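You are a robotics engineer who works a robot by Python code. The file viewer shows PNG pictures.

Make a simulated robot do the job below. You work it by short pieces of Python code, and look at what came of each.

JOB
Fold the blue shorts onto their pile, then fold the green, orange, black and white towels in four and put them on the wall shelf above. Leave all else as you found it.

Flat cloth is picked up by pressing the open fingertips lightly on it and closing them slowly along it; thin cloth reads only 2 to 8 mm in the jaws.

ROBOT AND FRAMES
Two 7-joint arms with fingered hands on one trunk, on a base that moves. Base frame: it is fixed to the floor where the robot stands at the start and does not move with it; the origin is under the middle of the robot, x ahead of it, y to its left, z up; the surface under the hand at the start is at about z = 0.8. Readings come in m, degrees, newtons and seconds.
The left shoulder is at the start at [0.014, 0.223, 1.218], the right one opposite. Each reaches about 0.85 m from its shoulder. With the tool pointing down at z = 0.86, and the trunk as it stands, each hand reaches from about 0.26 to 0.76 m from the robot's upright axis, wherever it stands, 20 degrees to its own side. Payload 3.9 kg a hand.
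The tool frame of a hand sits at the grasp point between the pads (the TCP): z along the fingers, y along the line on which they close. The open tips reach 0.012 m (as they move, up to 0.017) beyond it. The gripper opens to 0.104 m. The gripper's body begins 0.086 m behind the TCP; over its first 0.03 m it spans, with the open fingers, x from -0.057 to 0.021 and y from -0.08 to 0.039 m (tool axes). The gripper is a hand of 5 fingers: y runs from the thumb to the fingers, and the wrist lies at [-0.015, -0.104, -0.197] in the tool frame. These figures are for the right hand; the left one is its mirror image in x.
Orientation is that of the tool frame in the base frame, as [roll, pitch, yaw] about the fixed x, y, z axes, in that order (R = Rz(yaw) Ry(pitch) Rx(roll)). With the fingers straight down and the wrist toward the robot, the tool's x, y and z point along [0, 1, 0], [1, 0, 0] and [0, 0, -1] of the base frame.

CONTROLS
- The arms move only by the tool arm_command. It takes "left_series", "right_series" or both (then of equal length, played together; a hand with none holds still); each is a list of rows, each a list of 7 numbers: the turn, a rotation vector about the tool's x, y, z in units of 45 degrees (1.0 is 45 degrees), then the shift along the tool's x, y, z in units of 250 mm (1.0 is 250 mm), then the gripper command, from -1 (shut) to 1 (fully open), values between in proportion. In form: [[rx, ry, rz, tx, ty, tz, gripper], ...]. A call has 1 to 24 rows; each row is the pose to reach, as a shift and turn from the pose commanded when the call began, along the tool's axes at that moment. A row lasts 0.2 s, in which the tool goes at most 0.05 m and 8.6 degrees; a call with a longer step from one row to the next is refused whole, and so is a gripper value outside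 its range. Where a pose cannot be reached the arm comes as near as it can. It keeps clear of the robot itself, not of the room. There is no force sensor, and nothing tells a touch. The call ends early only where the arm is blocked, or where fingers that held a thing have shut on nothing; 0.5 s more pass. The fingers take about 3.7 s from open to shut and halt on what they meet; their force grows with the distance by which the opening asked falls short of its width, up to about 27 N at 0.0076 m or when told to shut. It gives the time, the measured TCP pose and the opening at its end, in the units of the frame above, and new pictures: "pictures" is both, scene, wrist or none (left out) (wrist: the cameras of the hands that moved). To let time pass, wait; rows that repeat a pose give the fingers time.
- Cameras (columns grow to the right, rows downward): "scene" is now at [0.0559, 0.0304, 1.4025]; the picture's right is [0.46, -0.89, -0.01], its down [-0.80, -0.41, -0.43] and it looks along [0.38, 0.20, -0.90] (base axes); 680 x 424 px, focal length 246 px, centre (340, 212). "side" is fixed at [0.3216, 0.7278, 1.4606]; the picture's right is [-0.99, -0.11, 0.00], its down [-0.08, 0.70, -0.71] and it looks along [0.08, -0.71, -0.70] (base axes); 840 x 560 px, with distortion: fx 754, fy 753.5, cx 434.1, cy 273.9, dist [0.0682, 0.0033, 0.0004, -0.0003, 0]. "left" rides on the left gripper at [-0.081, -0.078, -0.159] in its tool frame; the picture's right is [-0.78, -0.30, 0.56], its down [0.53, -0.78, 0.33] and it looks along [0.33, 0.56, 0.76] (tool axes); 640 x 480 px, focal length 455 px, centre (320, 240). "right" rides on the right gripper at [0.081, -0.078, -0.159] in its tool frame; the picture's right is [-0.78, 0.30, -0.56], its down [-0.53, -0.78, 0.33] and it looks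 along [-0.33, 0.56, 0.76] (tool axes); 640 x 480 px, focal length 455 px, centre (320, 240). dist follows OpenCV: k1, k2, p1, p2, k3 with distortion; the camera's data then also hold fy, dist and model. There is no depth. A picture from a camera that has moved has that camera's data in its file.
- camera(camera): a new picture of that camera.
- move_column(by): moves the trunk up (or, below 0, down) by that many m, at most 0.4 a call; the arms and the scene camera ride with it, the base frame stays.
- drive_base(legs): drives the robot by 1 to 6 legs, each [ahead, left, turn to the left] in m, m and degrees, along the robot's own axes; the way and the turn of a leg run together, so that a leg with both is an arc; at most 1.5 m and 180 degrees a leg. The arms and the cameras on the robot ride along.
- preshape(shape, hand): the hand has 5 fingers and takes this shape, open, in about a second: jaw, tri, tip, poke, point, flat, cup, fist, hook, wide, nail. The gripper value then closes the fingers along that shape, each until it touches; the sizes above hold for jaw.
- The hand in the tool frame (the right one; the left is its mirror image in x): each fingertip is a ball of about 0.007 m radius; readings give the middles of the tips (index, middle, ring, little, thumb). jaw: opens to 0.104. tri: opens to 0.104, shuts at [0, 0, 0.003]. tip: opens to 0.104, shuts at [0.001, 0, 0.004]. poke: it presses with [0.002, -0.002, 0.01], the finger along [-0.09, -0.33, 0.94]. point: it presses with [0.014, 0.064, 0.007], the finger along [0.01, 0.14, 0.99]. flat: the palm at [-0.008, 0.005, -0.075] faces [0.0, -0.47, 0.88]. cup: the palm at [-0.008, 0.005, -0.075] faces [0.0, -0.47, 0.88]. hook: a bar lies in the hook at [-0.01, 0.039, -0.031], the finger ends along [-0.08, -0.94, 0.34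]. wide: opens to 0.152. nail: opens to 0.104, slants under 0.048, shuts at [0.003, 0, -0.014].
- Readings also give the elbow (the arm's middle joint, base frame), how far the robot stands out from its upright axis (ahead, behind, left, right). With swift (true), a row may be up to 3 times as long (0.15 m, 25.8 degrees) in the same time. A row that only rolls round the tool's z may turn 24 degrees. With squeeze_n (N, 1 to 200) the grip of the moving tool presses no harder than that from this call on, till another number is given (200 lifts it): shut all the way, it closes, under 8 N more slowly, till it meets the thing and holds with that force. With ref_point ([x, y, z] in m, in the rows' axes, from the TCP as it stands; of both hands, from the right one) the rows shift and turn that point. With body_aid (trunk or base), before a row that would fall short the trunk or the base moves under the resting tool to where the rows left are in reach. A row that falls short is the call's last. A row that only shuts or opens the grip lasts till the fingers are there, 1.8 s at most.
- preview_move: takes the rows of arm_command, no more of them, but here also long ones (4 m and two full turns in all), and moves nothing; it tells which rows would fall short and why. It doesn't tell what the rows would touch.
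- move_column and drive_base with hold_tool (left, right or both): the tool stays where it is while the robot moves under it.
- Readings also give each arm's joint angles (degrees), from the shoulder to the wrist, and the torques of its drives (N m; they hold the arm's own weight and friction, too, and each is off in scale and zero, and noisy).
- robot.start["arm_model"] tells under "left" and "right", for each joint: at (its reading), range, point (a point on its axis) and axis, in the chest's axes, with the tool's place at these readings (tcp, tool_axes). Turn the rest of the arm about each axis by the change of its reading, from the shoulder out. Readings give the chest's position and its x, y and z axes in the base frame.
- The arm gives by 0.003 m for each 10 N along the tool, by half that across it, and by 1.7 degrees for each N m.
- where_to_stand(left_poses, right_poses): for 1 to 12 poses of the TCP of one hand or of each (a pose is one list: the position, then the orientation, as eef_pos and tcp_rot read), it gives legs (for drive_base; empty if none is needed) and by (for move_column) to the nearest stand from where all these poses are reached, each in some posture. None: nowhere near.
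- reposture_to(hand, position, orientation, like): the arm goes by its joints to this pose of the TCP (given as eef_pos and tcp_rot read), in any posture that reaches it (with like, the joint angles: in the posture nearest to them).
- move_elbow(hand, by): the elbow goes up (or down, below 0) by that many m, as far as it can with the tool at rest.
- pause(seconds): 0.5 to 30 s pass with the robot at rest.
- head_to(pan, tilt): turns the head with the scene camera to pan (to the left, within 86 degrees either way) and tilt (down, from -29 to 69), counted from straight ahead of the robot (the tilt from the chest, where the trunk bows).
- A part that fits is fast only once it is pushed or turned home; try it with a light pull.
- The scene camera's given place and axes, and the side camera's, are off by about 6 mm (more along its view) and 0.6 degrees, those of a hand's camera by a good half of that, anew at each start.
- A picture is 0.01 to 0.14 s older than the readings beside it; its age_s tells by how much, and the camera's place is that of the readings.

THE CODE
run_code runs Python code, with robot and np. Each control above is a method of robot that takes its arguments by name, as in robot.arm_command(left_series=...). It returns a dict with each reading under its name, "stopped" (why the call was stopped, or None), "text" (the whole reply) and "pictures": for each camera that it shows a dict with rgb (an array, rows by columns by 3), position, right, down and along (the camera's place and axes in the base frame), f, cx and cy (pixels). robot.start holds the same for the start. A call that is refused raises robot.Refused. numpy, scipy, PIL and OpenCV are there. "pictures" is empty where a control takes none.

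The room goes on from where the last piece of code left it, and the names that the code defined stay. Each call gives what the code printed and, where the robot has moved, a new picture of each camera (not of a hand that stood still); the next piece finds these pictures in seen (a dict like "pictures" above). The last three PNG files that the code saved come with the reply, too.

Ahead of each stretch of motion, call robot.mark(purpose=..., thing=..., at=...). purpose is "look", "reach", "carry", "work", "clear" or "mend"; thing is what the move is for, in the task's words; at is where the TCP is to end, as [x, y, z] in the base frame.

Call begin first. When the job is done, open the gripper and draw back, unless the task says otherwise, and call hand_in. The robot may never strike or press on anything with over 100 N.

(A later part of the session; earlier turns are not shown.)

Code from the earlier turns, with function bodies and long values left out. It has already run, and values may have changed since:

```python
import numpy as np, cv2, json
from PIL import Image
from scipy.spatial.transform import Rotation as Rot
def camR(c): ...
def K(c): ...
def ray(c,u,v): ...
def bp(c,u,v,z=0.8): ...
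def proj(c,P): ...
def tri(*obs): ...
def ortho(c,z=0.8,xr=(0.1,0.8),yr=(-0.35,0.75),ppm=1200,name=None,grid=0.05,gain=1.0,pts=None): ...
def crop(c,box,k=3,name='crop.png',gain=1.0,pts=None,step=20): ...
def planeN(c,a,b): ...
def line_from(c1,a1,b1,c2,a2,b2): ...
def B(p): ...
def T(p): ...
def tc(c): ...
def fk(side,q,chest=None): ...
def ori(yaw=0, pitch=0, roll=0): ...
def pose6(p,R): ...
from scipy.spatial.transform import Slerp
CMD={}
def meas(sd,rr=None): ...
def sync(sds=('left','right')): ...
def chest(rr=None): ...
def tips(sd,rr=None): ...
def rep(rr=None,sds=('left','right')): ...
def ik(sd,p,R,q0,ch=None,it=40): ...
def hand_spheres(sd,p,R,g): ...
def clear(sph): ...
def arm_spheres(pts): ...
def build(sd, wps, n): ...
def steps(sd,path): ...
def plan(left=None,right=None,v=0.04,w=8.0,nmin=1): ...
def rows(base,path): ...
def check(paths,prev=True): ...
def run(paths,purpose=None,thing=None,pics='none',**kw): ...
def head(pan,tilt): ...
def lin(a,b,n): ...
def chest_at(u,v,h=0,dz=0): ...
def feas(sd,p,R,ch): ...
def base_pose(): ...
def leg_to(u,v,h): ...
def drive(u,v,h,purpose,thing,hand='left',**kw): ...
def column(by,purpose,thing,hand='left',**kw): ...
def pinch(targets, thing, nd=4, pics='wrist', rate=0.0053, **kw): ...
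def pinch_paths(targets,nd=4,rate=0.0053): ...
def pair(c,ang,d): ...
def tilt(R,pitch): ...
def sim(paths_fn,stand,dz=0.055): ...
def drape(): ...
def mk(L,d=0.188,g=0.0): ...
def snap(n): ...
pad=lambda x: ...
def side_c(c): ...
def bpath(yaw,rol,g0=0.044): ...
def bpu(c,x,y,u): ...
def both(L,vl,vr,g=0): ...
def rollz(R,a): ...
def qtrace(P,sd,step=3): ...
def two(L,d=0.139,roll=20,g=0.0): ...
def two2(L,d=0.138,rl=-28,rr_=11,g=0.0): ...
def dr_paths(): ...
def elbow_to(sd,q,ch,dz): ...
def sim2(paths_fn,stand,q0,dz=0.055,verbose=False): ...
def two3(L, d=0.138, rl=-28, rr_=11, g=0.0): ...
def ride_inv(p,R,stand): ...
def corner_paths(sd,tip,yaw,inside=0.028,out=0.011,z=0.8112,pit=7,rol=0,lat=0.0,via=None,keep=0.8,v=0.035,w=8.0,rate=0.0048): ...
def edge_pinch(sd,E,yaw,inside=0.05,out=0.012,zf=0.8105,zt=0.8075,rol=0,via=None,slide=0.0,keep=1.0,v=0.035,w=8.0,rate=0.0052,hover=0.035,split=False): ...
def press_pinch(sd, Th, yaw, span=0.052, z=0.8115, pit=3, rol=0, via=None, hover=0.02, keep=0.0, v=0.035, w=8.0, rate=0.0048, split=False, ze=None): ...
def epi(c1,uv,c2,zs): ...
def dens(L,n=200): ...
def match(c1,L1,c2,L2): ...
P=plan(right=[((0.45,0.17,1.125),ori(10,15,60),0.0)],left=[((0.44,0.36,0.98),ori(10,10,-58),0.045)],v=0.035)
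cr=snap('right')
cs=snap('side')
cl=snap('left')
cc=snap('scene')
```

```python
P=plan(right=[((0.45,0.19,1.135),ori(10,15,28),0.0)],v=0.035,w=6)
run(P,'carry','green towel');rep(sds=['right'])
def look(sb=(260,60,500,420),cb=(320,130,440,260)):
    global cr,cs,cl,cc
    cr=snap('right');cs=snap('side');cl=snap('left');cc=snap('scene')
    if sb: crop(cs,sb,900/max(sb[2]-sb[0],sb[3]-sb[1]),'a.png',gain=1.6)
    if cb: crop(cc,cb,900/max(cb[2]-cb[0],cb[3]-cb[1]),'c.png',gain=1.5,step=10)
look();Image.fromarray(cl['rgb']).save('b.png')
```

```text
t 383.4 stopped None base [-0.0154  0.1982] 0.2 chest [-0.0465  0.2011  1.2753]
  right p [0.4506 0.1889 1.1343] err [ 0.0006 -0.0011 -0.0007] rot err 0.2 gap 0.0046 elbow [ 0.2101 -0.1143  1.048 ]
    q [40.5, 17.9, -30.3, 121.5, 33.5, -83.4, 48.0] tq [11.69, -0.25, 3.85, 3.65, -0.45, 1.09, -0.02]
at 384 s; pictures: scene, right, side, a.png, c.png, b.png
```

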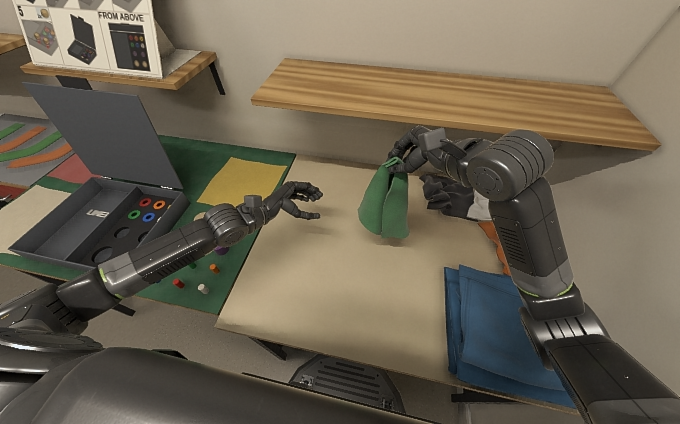

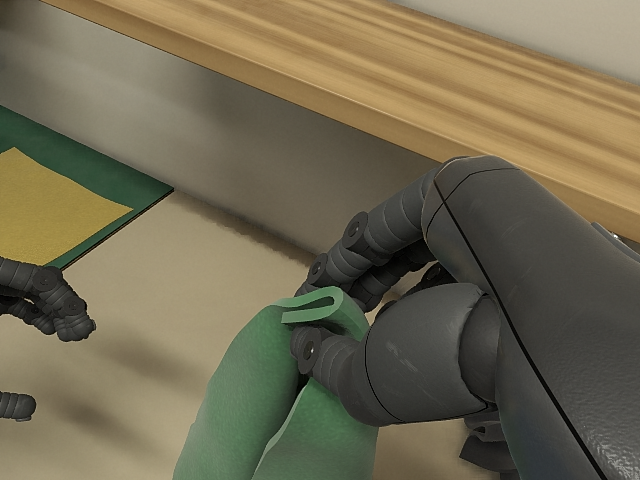

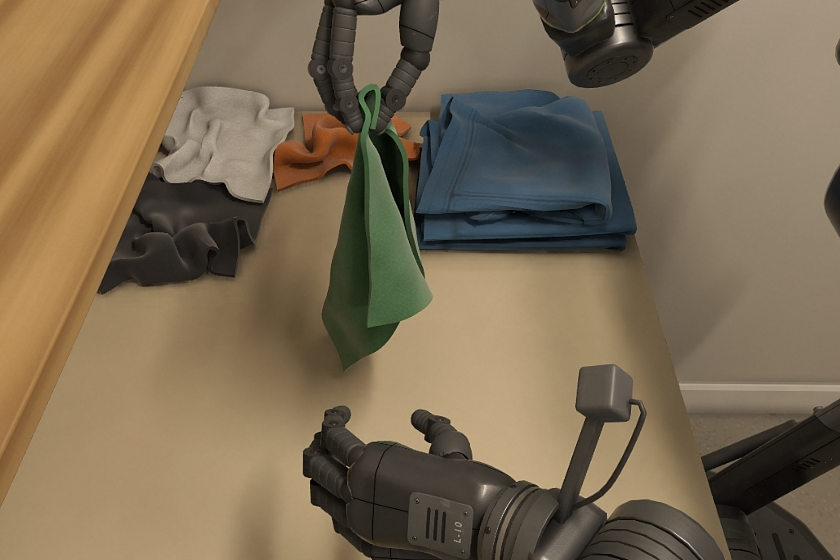

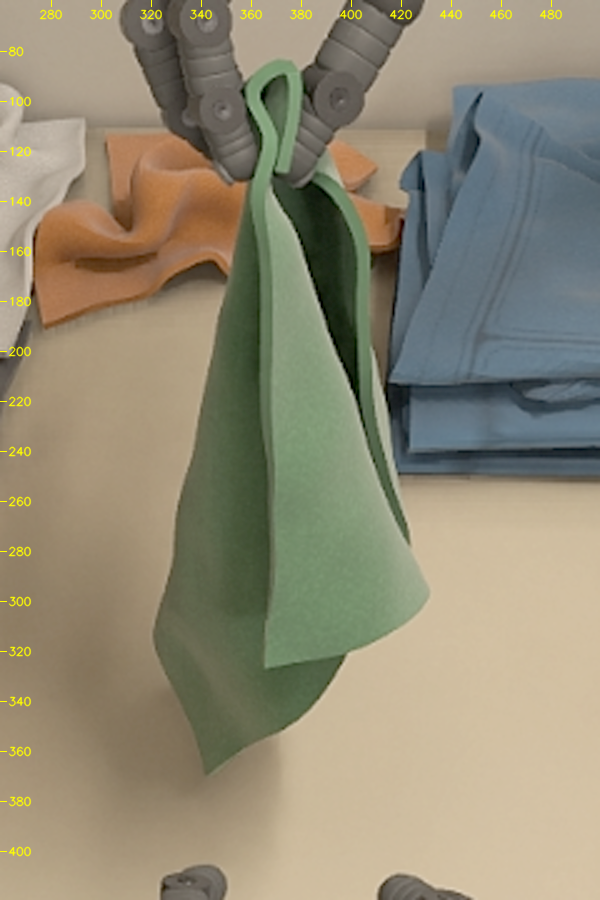

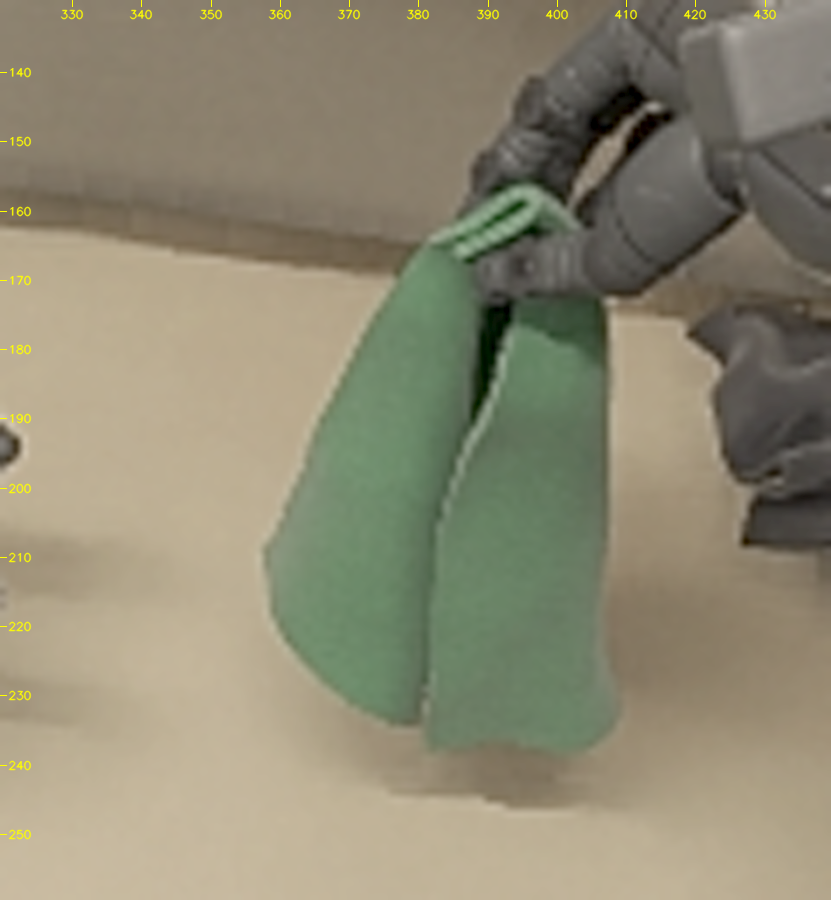

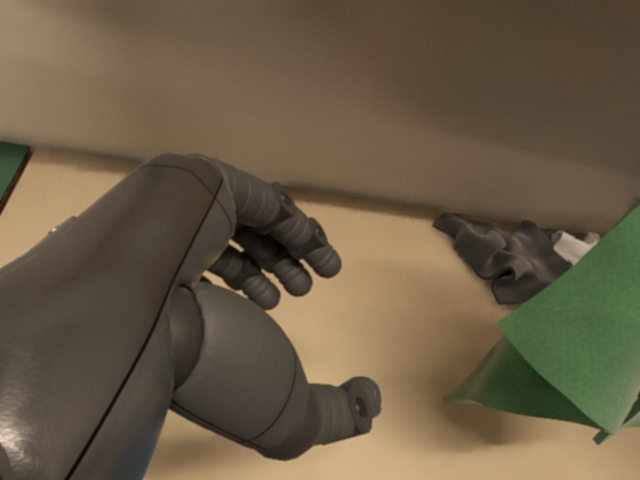

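```python
look(sb=(310,240,470,390));crop(cl,(420,190,640,480),3,'b.png',gain=1.7)
print('G2',tri((cl,498,323),(cs,366,326)),tri((cl,498,323),(cs,366,326),(cc,357.5,211)))
print('G3',tri((cl,445,400),(cs,342,369)))
print('edge up');E=match(cs,[(366,326),(368,295),(367,260),(366,230)],cl,[(498,323),(530,298),(565,270),(600,240),(640,200)])
print('edge low');E=match(cs,[(385,323),(400,320),(415,313),(428,302)],cl,[(498,323),(520,355),(550,385),(580,410),(610,432)])
print('body');E=match(cs,[(321,312),(330,340)],cl,[(445,400),(465,383),(485,360),(503,337)])
```

```text
G2 (array([0.4594, 0.2474, 0.9655]), [0.0017, 0.0017]) (array([0.4557, 0.2527, 0.9683]), [0.0028, 0.0038, 0.0048])
G3 (array([0.4978, 0.1839, 0.8232]), [0.0007, 0.0007])
edge up
(366, 326) (array([0.4594, 0.2474, 0.9655]), [0.0017, 0.0017])
(368, 295) (array([0.4569, 0.2398, 0.9942]), [0.0001, 0.0001])
(367, 260) (array([0.456 , 0.2318, 1.0281]), [0.0001, 0.0001])
(366, 230) (array([0.4555, 0.2278, 1.0573]), [0.0004, 0.0004])
edge low
(385, 323) (array([0.4429, 0.2522, 0.972 ]), [0.0001, 0.0001])
(400, 320) (array([0.4302, 0.2469, 0.9698]), [0.0001, 0.0001])
(415, 313) (array([0.4173, 0.2356, 0.9663]), [0.0001, 0.0001])
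(428, 302) (array([0.4058, 0.2162, 0.9596]), [0.0001, 0.0001])
body
(321, 312) (array([0.5183, 0.1489, 0.874 ]), [0.0001, 0.0001])
(330, 340) (array([0.5115, 0.1578, 0.839 ]), [0.0001, 0.0001])
at 384 s; pictures: a.png, c.png, b.png
```

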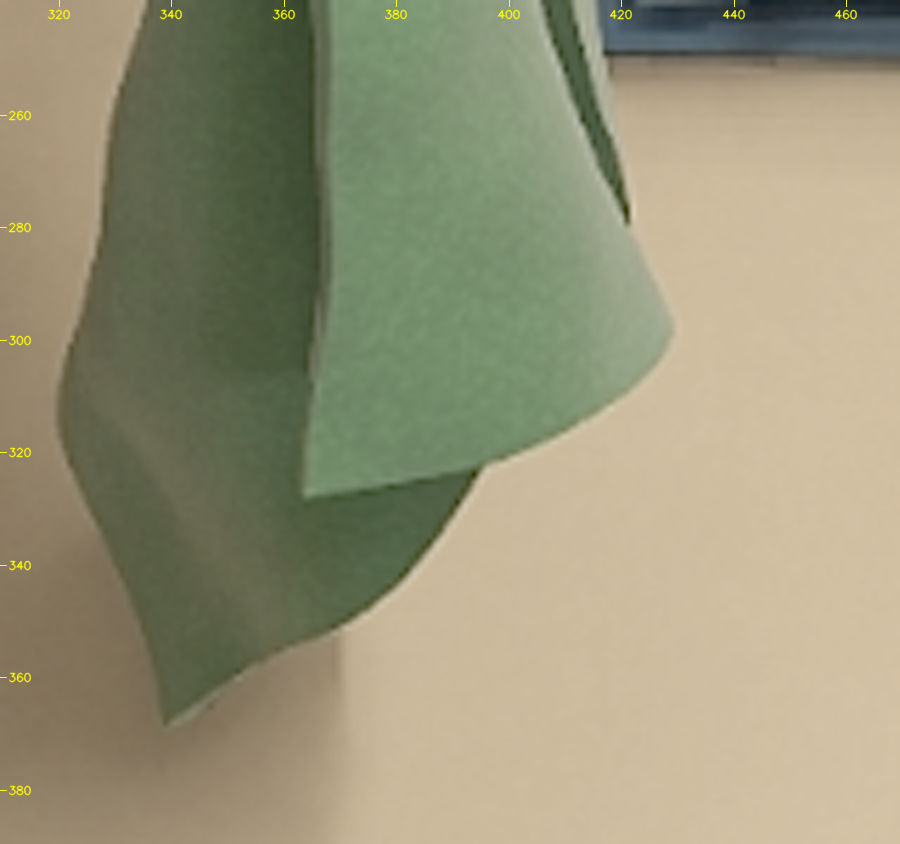

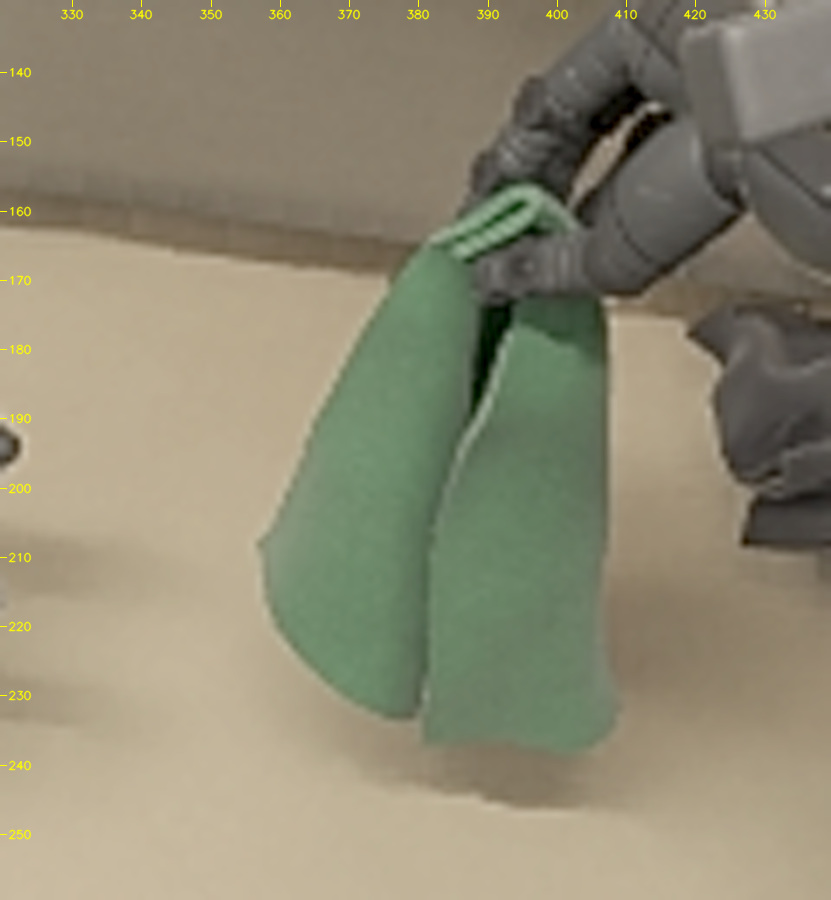

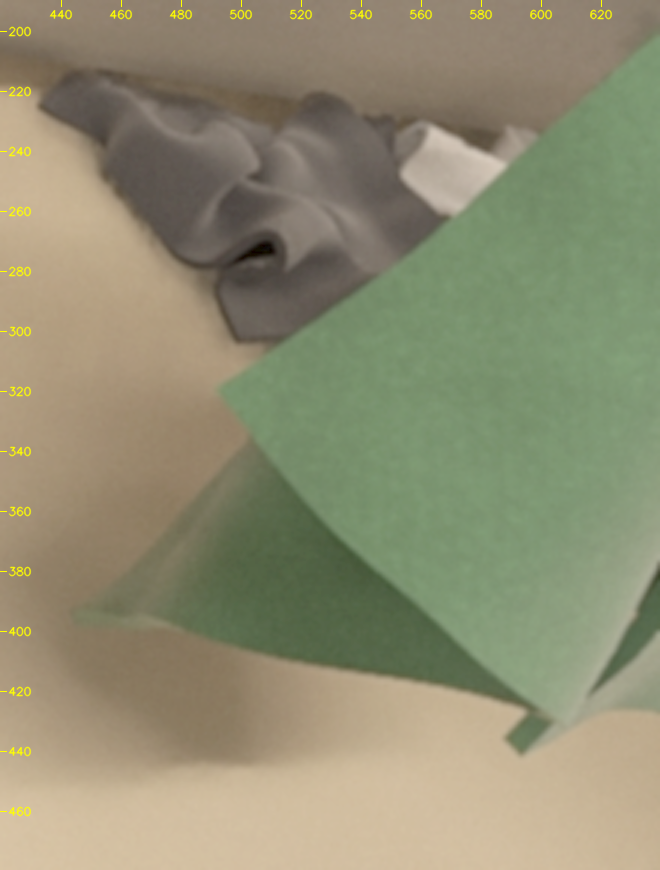

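```python
look(None,None)
G2=tri((cl,493,321),(cs,363.5,327.5))[0];print(G2)
pr=np.array([0.47,0.17,1.135]);Rz=Rot.from_euler('z',40,degrees=True).as_matrix()
G2n=pr+Rz@(G2-CMD['right'][0]);print(G2n)
Rl=ori(-18,0,-80)
tgt=G2n+Rz@np.array([-0.97,-0.2,0])*0.022+[0,0,0.024]
pre=tgt-Rl[:,2]*0.07+Rl[:,1]*0.008
print(tgt,pre)
P=plan(right=[(pr,ori(50,15,28),0.0)],left=[(pre,Rl,0.05)],v=0.035,w=6)
check(P);qtrace(P,'left');qtrace(P,'right')
```

```text
[0.4617 0.2485 0.9644]
[0.4414 0.2223 0.9644]
[0.4278 0.2052 0.9884] [0.4568 0.2683 1.0006]
left 9 rows ikerr 0.0002 q [  79.   43. -122.   82.   42.   40.  116.] elbow [0.238 0.632 1.216] {}
right 9 rows ikerr 0.0000 q [ 51.  21. -26.  92.  80. -81.  -1.] elbow [ 0.243 -0.13   1.094] {'shelf': (0.053, 'f')}
hand-hand (np.float64(0.18595758389051292), 'f', 'f')
preview: every row is in reach
left fingertips at the last pose, as now bent (base frame): [[0.45, 0.308, 1.006], [0.451, 0.311, 0.989], [0.453, 0.317, 0.974], [0.457, 0.331, 0.962], [0.392, 0.321, 1.0]]
right fingertips at the last pose, as now bent (base frame): [[0.448, 0.236, 1.136], [0.461, 0.228, 1.128], [0.473, 0.217, 1.122], [0.488, 0.206, 1.127], [0.444, 0.22, 1.131]]
    [17, 57, -42, 111, 46, -11, 71]
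    [65, 60, -101, 102, 57, 13, 82]
    [78, 48, -119, 89, 45, 32, 108]
    [79, 43, -122, 82, 42, 40, 116]
    [41, 19, -30, 120, 37, -82, 45]
    [44, 21, -27, 111, 56, -77, 28]
    [48, 22, -26, 99, 73, -78, 8]
    [51, 21, -26, 92, 80, -81, -1]
at 384 s; pictures: scene, side
```

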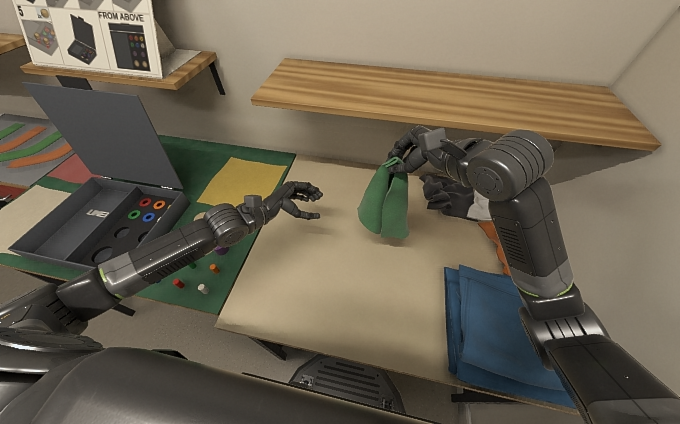

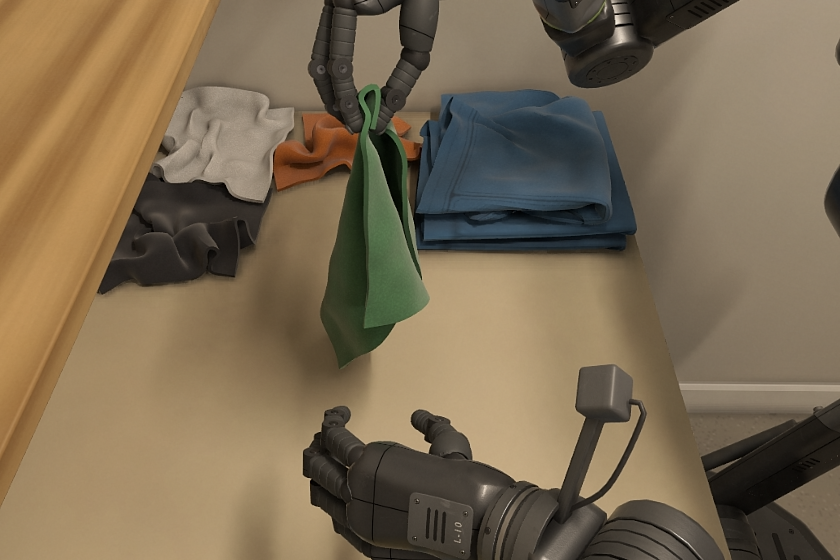

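```python
pr=np.array([0.46,0.19,1.135]);Rz=Rot.from_euler('z',48,degrees=True).as_matrix()
G2n=pr+Rz@(G2-CMD['right'][0]);print(G2n)
Rl=ori(-2,0,-76)
tgt=G2n+Rz@np.array([-0.97,-0.2,0])*0.022+[0,0,0.024]
pre=tgt-Rl[:,2]*0.075+Rl[:,1]*0.008
print(tgt,pre)
P=plan(right=[(pr,ori(58,15,28),0.0)],left=[(pre,Rl,0.05)],v=0.035,w=6)
check(P,prev=False);qtrace(P,'left')
run(P,'reach','green towel',main='left');rep()
robot.pause(seconds=0.5)
look();Image.fromarray(cl['rgb']).save('b.png')
```

```text
[0.4244 0.2378 0.9644]
[0.4133 0.219  0.9884] [0.4239 0.2915 1.0065]
left 10 rows ikerr 0.0003 q [ 58.  59. -94. 105.  58.  14.  87.] elbow [0.148 0.694 1.175] {}
right 10 rows ikerr 0.0000 q [ 53.  18. -28.  88.  84. -84.  -7.] elbow [ 0.255 -0.113  1.101] {'shelf': (0.057, 'knuckle')}
hand-hand (np.float64(0.1866308346117069), 'f', 'f')
    [13, 56, -37, 112, 43, -13, 72]
    [24, 59, -51, 110, 54, -6, 70]
    [47, 61, -80, 108, 63, 7, 74]
    [58, 59, -94, 105, 58, 14, 87]
t 386.8 stopped None base [-0.0154  0.1982] 0.2 chest [-0.0453  0.2008  1.2752]
  left p [0.4234 0.2906 1.0066] err [-0.0005 -0.0009  0.0001] rot err 0.3 gap 0.0484 elbow [0.147  0.6946 1.174 ]
    q [57.0, 59.3, -92.9, 105.8, 57.1, 13.7, 87.2] tq [16.15, 5.01, 7.12, 2.94, -0.24, 1.71, 0.02]
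  right p [0.461  0.1886 1.1342] err [ 0.001  -0.0014 -0.0008] rot err 0.2 gap 0.0045 elbow [ 0.2534 -0.1143  1.099 ]
    q [52.6, 17.7, -27.3, 88.3, 83.7, -83.8, -6.8] tq [14.86, 0.69, 4.54, 4.84, 0.57, 0.82, 0.02]
at 388 s; pictures: scene, right, left, side, a.png, c.png, b.png
```

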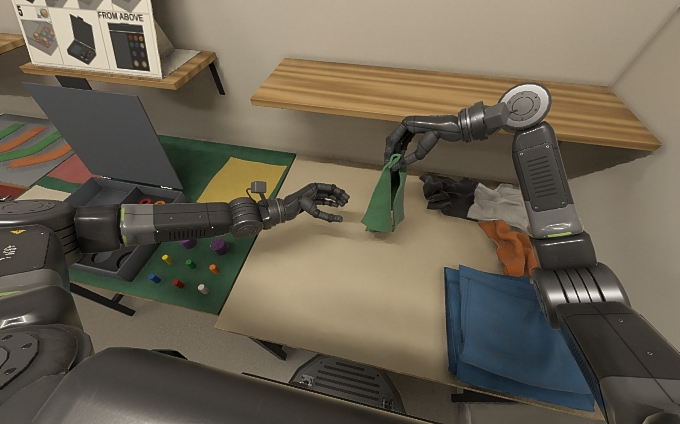

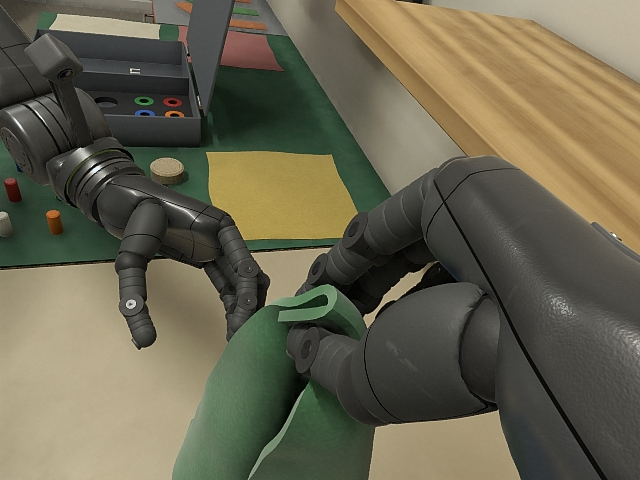

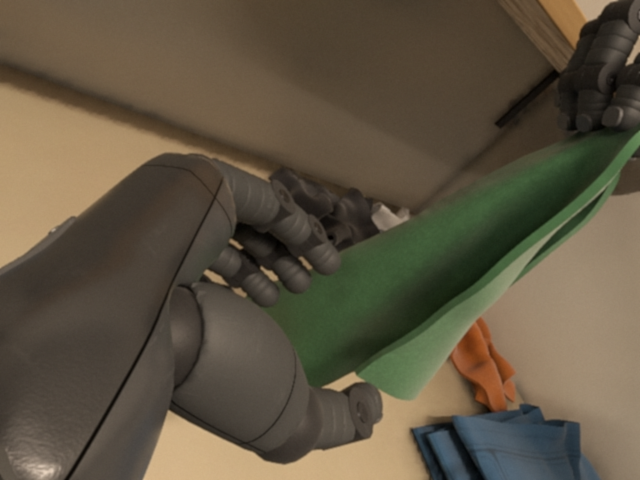

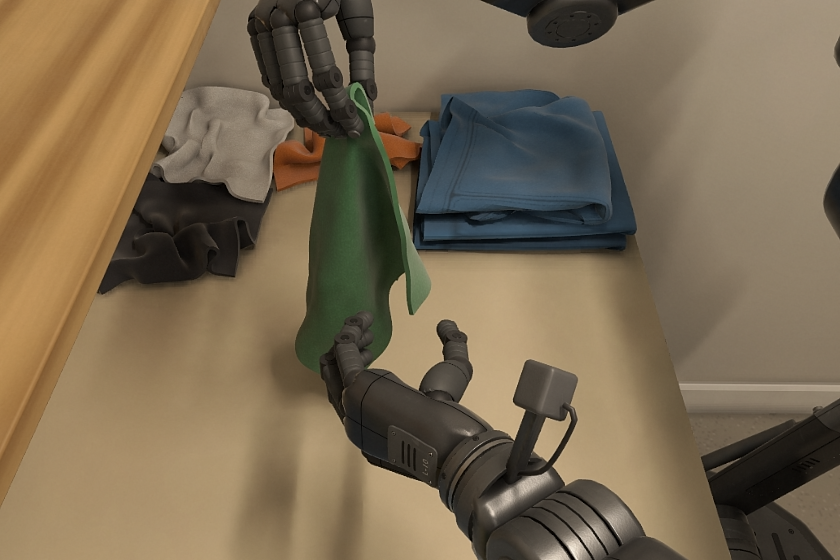

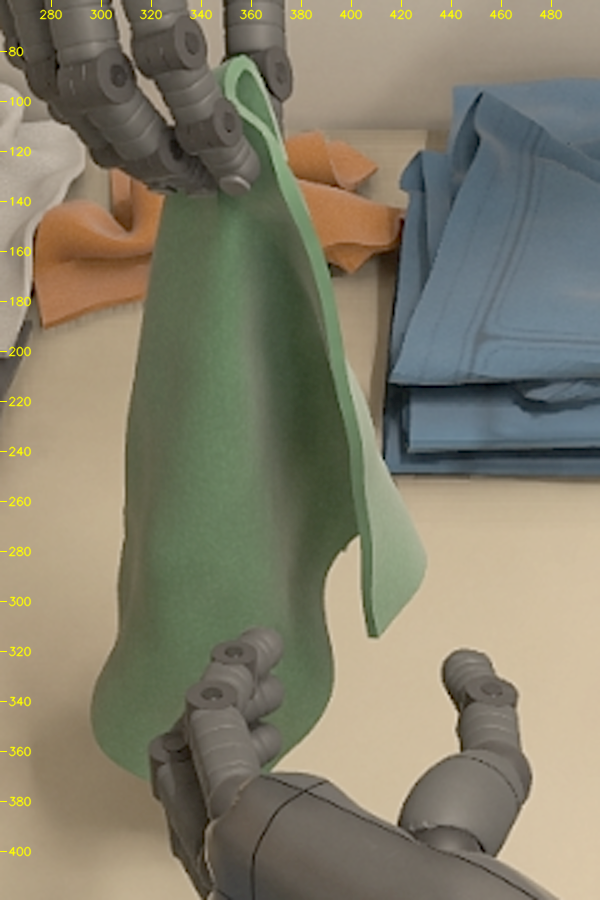

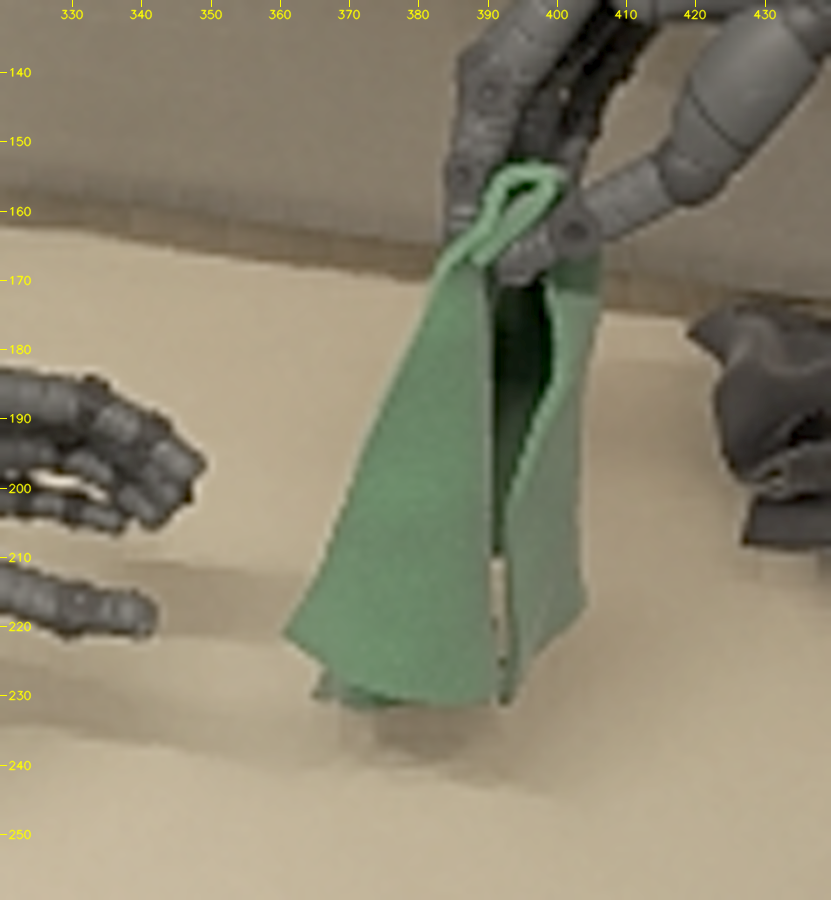

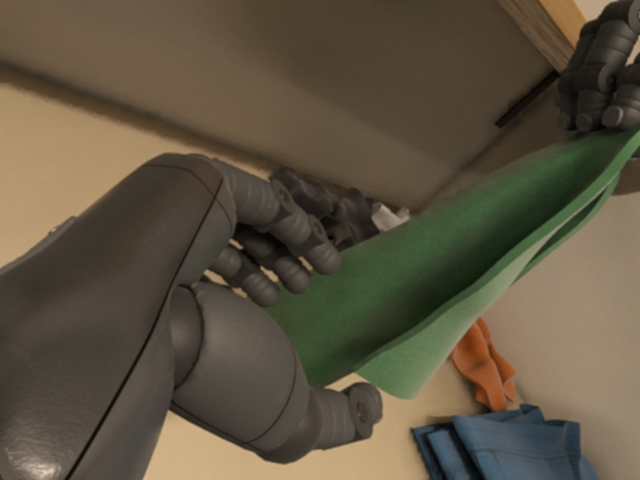

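```python
G2,e=tri((cl,355,373),(cs,409.5,314));print(G2,e,tri((cl,355,373),(cs,409.5,314),(cc,360,221)))
E=match(cs,[(407,290),(404,255)],cl,[(355,373),(390,348),(420,328),(450,302),(490,272)])
E2=match(cs,[(418,305),(426,295)],cl,[(355,373),(375,385),(395,396),(412,399)])
def air_clamp(sd,tgt,R,g=0.05,back=0.03,side=0.0,rate=0.007,via=None,v=0.03,w=8.0,hold=1):
    tgt=np.array(tgt,float)
    P1=plan(**{sd:(via or [])+[(tgt-R[:,2]*back+R[:,1]*side,R,g),(tgt+R[:,1]*side*0.5,R,g*0.8)]},v=v,w=w,nmin=4)[sd]
    b=(tgt,R,0.0)
    return P1+lin(P1[-1],b,int(np.ceil(g*0.8/rate)))+[b]*hold
tgt=G2+np.array([-0.004,-0.027,0.024]);print(tgt)
P={'left':air_clamp('left',tgt,Rl,side=0.002)};check(P,prev=False)
```

```text
[0.4214 0.2311 0.9623] [0.0016, 0.0016] (array([0.419 , 0.2416, 0.9715]), [0.0024, 0.003, 0.0015])
(407, 290) (array([0.4241, 0.2213, 0.9812]), [0.0001, 0.0001])
(404, 255) (array([0.4258, 0.2194, 1.0217]), [0.0001, 0.0001])
(418, 305) (array([0.4147, 0.2255, 0.9659]), [0.0, 0.0])
(426, 295) (array([0.4076, 0.2135, 0.9662]), [0.0001, 0.0001])
[0.4174 0.2041 0.9863]
left 11 rows ikerr 0.0003 q [ 29.  42. -59. 105.  62.  -7.  65.] elbow [0.125 0.631 1.058] {}
at 388 s; pictures: none, as the robot has not moved
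```

```python
tgt=np.array([0.415,0.213,0.991])
P={'left':air_clamp('left',tgt,Rl,side=0.002)}
run(P,'reach','green towel',squeeze_n=12);rep(sds=['left'])
look();Image.fromarray(cl['rgb']).save('b.png')
```

```text
t 392.1 stopped None base [-0.0154  0.1982] 0.2 chest [-0.0456  0.2003  1.2752]
  left p [0.4149 0.2115 0.9908] err [-0.0001 -0.0015 -0.0002] rot err 0.3 gap 0.0078 elbow [0.1246 0.6408 1.069 ]
    q [30.3, 44.7, -61.1, 106.4, 60.8, -5.3, 68.0] tq [14.26, 4.99, 6.07, 6.17, -0.07, 1.65, -0.02]
at 392 s; pictures: scene, left, side, a.png, c.png, b.png
```

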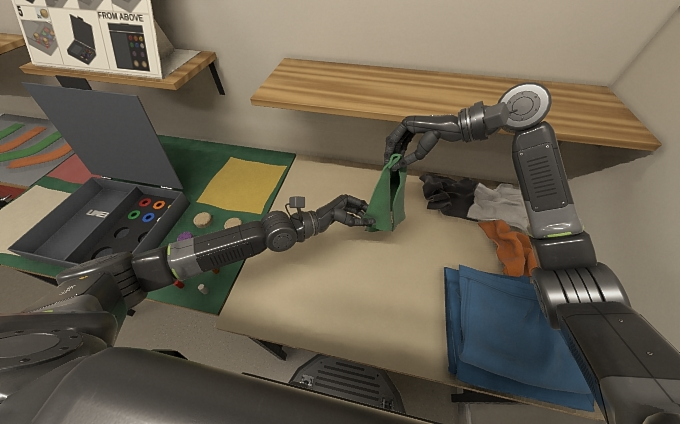

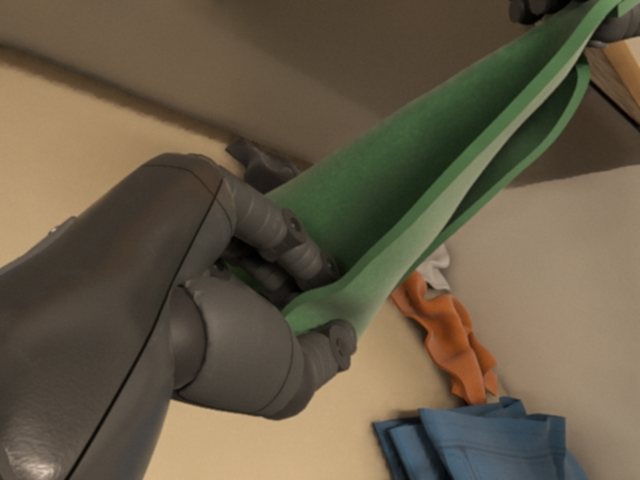

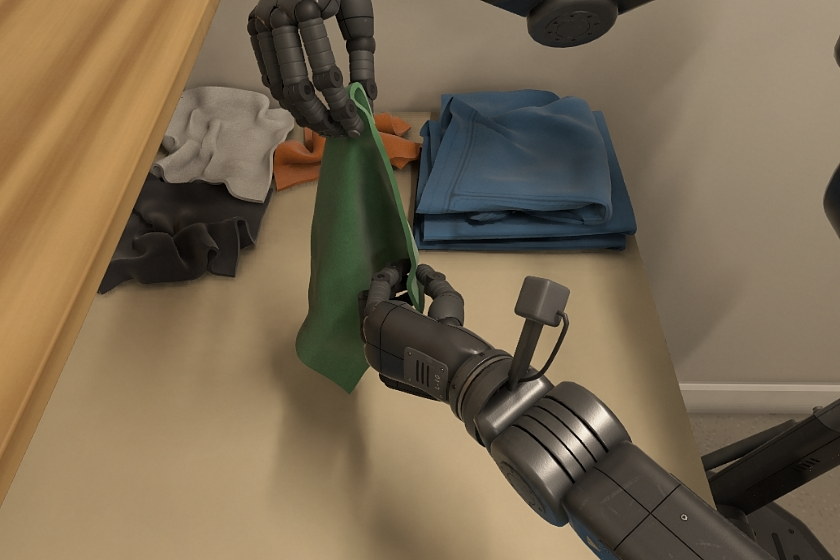

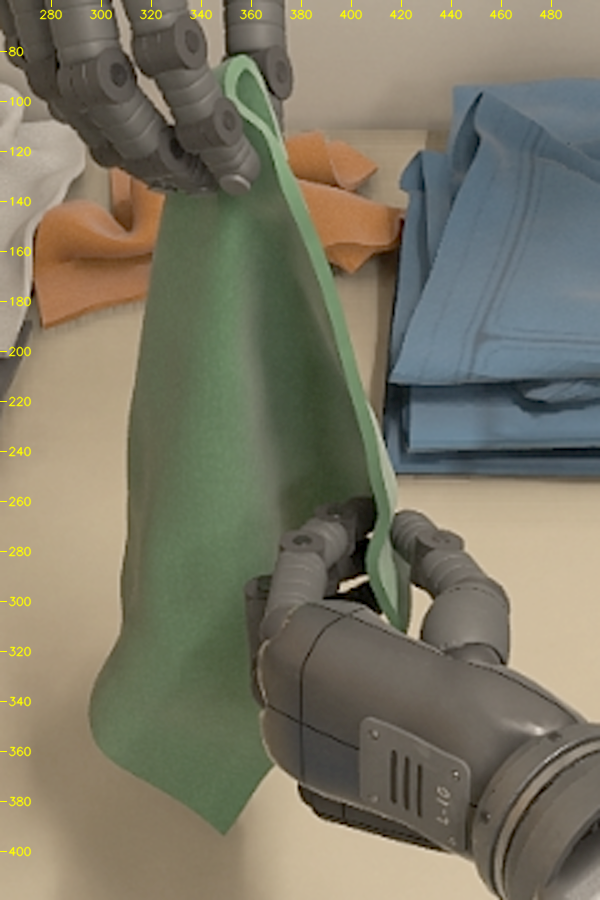

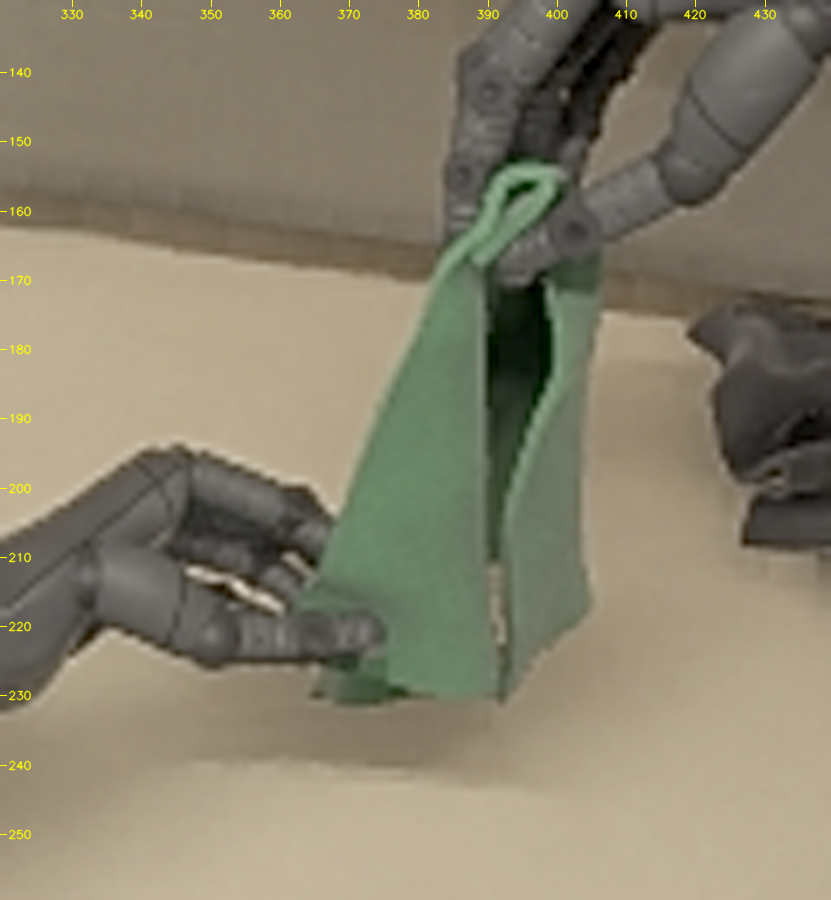

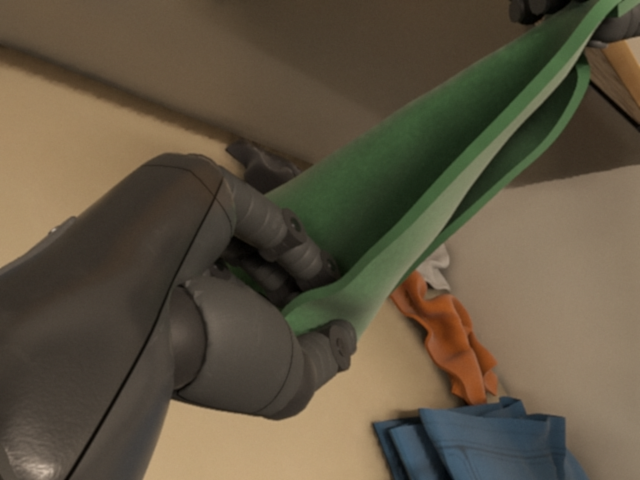

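```python
def arc2(c0,c1,d0,d1,n,R0s,R1s,L=None):
    # both TCPs: centre c and vector d (right->left) turn together, keeping the distance
    out={'left':[],'right':[]};x=np.arange(1,n+1)/n;s=0.55*x+0.45*(3*x**2-2*x**3)
    l0,l1=np.linalg.norm(d0),np.linalg.norm(d1);ax=np.cross(d0,d1);an=np.arctan2(np.linalg.norm(ax),d0@d1);ax=ax/max(np.linalg.norm(ax),1e-9)
    for t in s:
        c=c0+(c1-c0)*t;d=Rot.from_rotvec(ax*an*t).apply(d0/l0)*(l0+(l1-l0)*t)
        for sd,sg in (('left',1),('right',-1)):
            R=Slerp([0,1],Rot.from_matrix(np.array([R0s[sd],R1s[sd]])))(t).as_matrix()
            out[sd].append((c+sg*d/2,R,0.0))
    return out
def swing(pl,Rl,pr,Rr,v=0.035,w=7.5):
    a,b=CMD['left'][0],CMD['right'][0];pl=np.array(pl,float);pr=np.array(pr,float);n=2
    while True:
        P=arc2((a+b)/2,(pl+pr)/2,a-b,pl-pr,n,{k:CMD[k][1] for k in CMD},{'left':Rl,'right':Rr})
        if all(steps(k,x)[0]<=v and steps(k,x)[1]<=w for k,x in P.items()):return P
        n+=1
P=swing((0.44,0.33,1.085),ori(0,10,-15),(0.44,0.182,1.075),ori(5,10,75))
check(P);qtrace(P,'left');qtrace(P,'right')
```

```text
left 11 rows ikerr 0.0000 q [ 52.  47. -51. 128.  37. -80.  69.] elbow [0.186 0.653 1.143] {}
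right 11 rows ikerr 0.0002 q [ 13.  13. -11. 109.  72. -50.  27.] elbow [ 0.082 -0.096  0.968] {'shelf': (0.056, 'knuckle'), 'pile': (0.04, 'elbow')}
hand-hand (np.float64(0.16107482945359897), 'f', 'f')
preview: every row is in reach
left fingertips at the last pose, as now bent (base frame): [[0.408, 0.373, 1.085], [0.407, 0.389, 1.081], [0.402, 0.404, 1.079], [0.4, 0.422, 1.087], [0.392, 0.377, 1.083]]
right fingertips at the last pose, as now bent (base frame): [[0.425, 0.239, 1.081], [0.427, 0.234, 1.064], [0.427, 0.227, 1.048], [0.433, 0.212, 1.038], [0.411, 0.233, 1.076]]
    [28, 45, -56, 109, 58, -11, 68]
    [27, 49, -46, 118, 46, -32, 73]
    [38, 52, -46, 125, 41, -55, 73]
    [50, 49, -50, 128, 38, -75, 70]
    [52, 47, -51, 128, 37, -80, 69]
    [51, 18, -26, 89, 84, -82, -5]
    [41, 20, -20, 95, 84, -75, 4]
    [27, 19, -14, 103, 81, -63, 15]
    [15, 15, -12, 108, 74, -53, 25]
    [13, 13, -11, 109, 72, -50, 27]
at 392 s; pictures: scene, side
```

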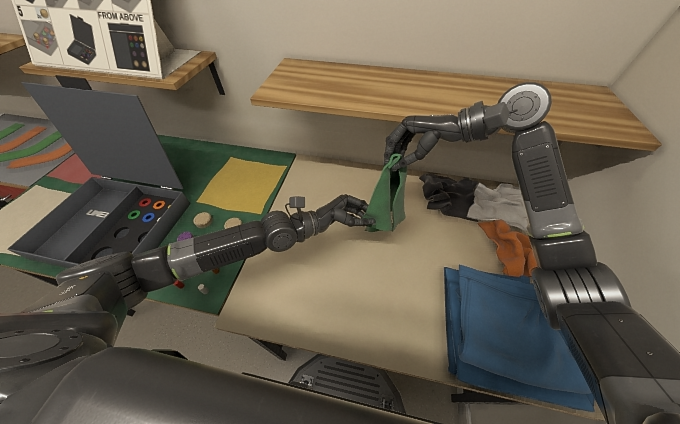

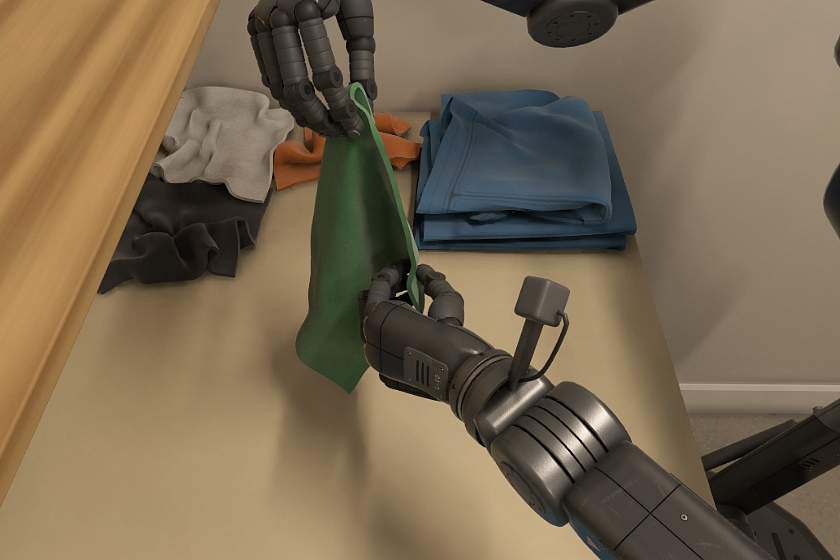

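```python
P=swing((0.43,0.33,1.10),ori(-10,10,-8),(0.435,0.183,1.075),ori(5,10,62))
run(P,'work','green towel');rep()
look(sb=(220,60,520,480),cb=(280,130,440,280));Image.fromarray(cl['rgb']).save('b.png')
```

```text
t 394.9 stopped None base [-0.0154  0.1982] 0.2 chest [-0.0466  0.2002  1.2753]
  left p [0.4292 0.3283 1.1008] err [-0.0008 -0.0017  0.0008] rot err 0.2 gap 0.0076 elbow [0.1951 0.6577 1.17  ]
    q [59.6, 48.7, -55.0, 128.7, 43.7, -79.9, 60.5] tq [17.67, 3.25, 6.71, 0.84, -0.96, 0.74, -0.03]
  right p [0.4354 0.1818 1.0744] err [ 0.0004 -0.0012 -0.0006] rot err 0.4 gap 0.0045 elbow [ 0.0965 -0.113   0.978 ]
    q [15.6, 16.9, -15.3, 115.6, 56.2, -55.6, 37.8] tq [9.07, 0.71, 3.13, 5.97, 0.25, 1.12, -0.08]
at 395 s; pictures: scene, right, left, side, a.png, c.png, b.png
```

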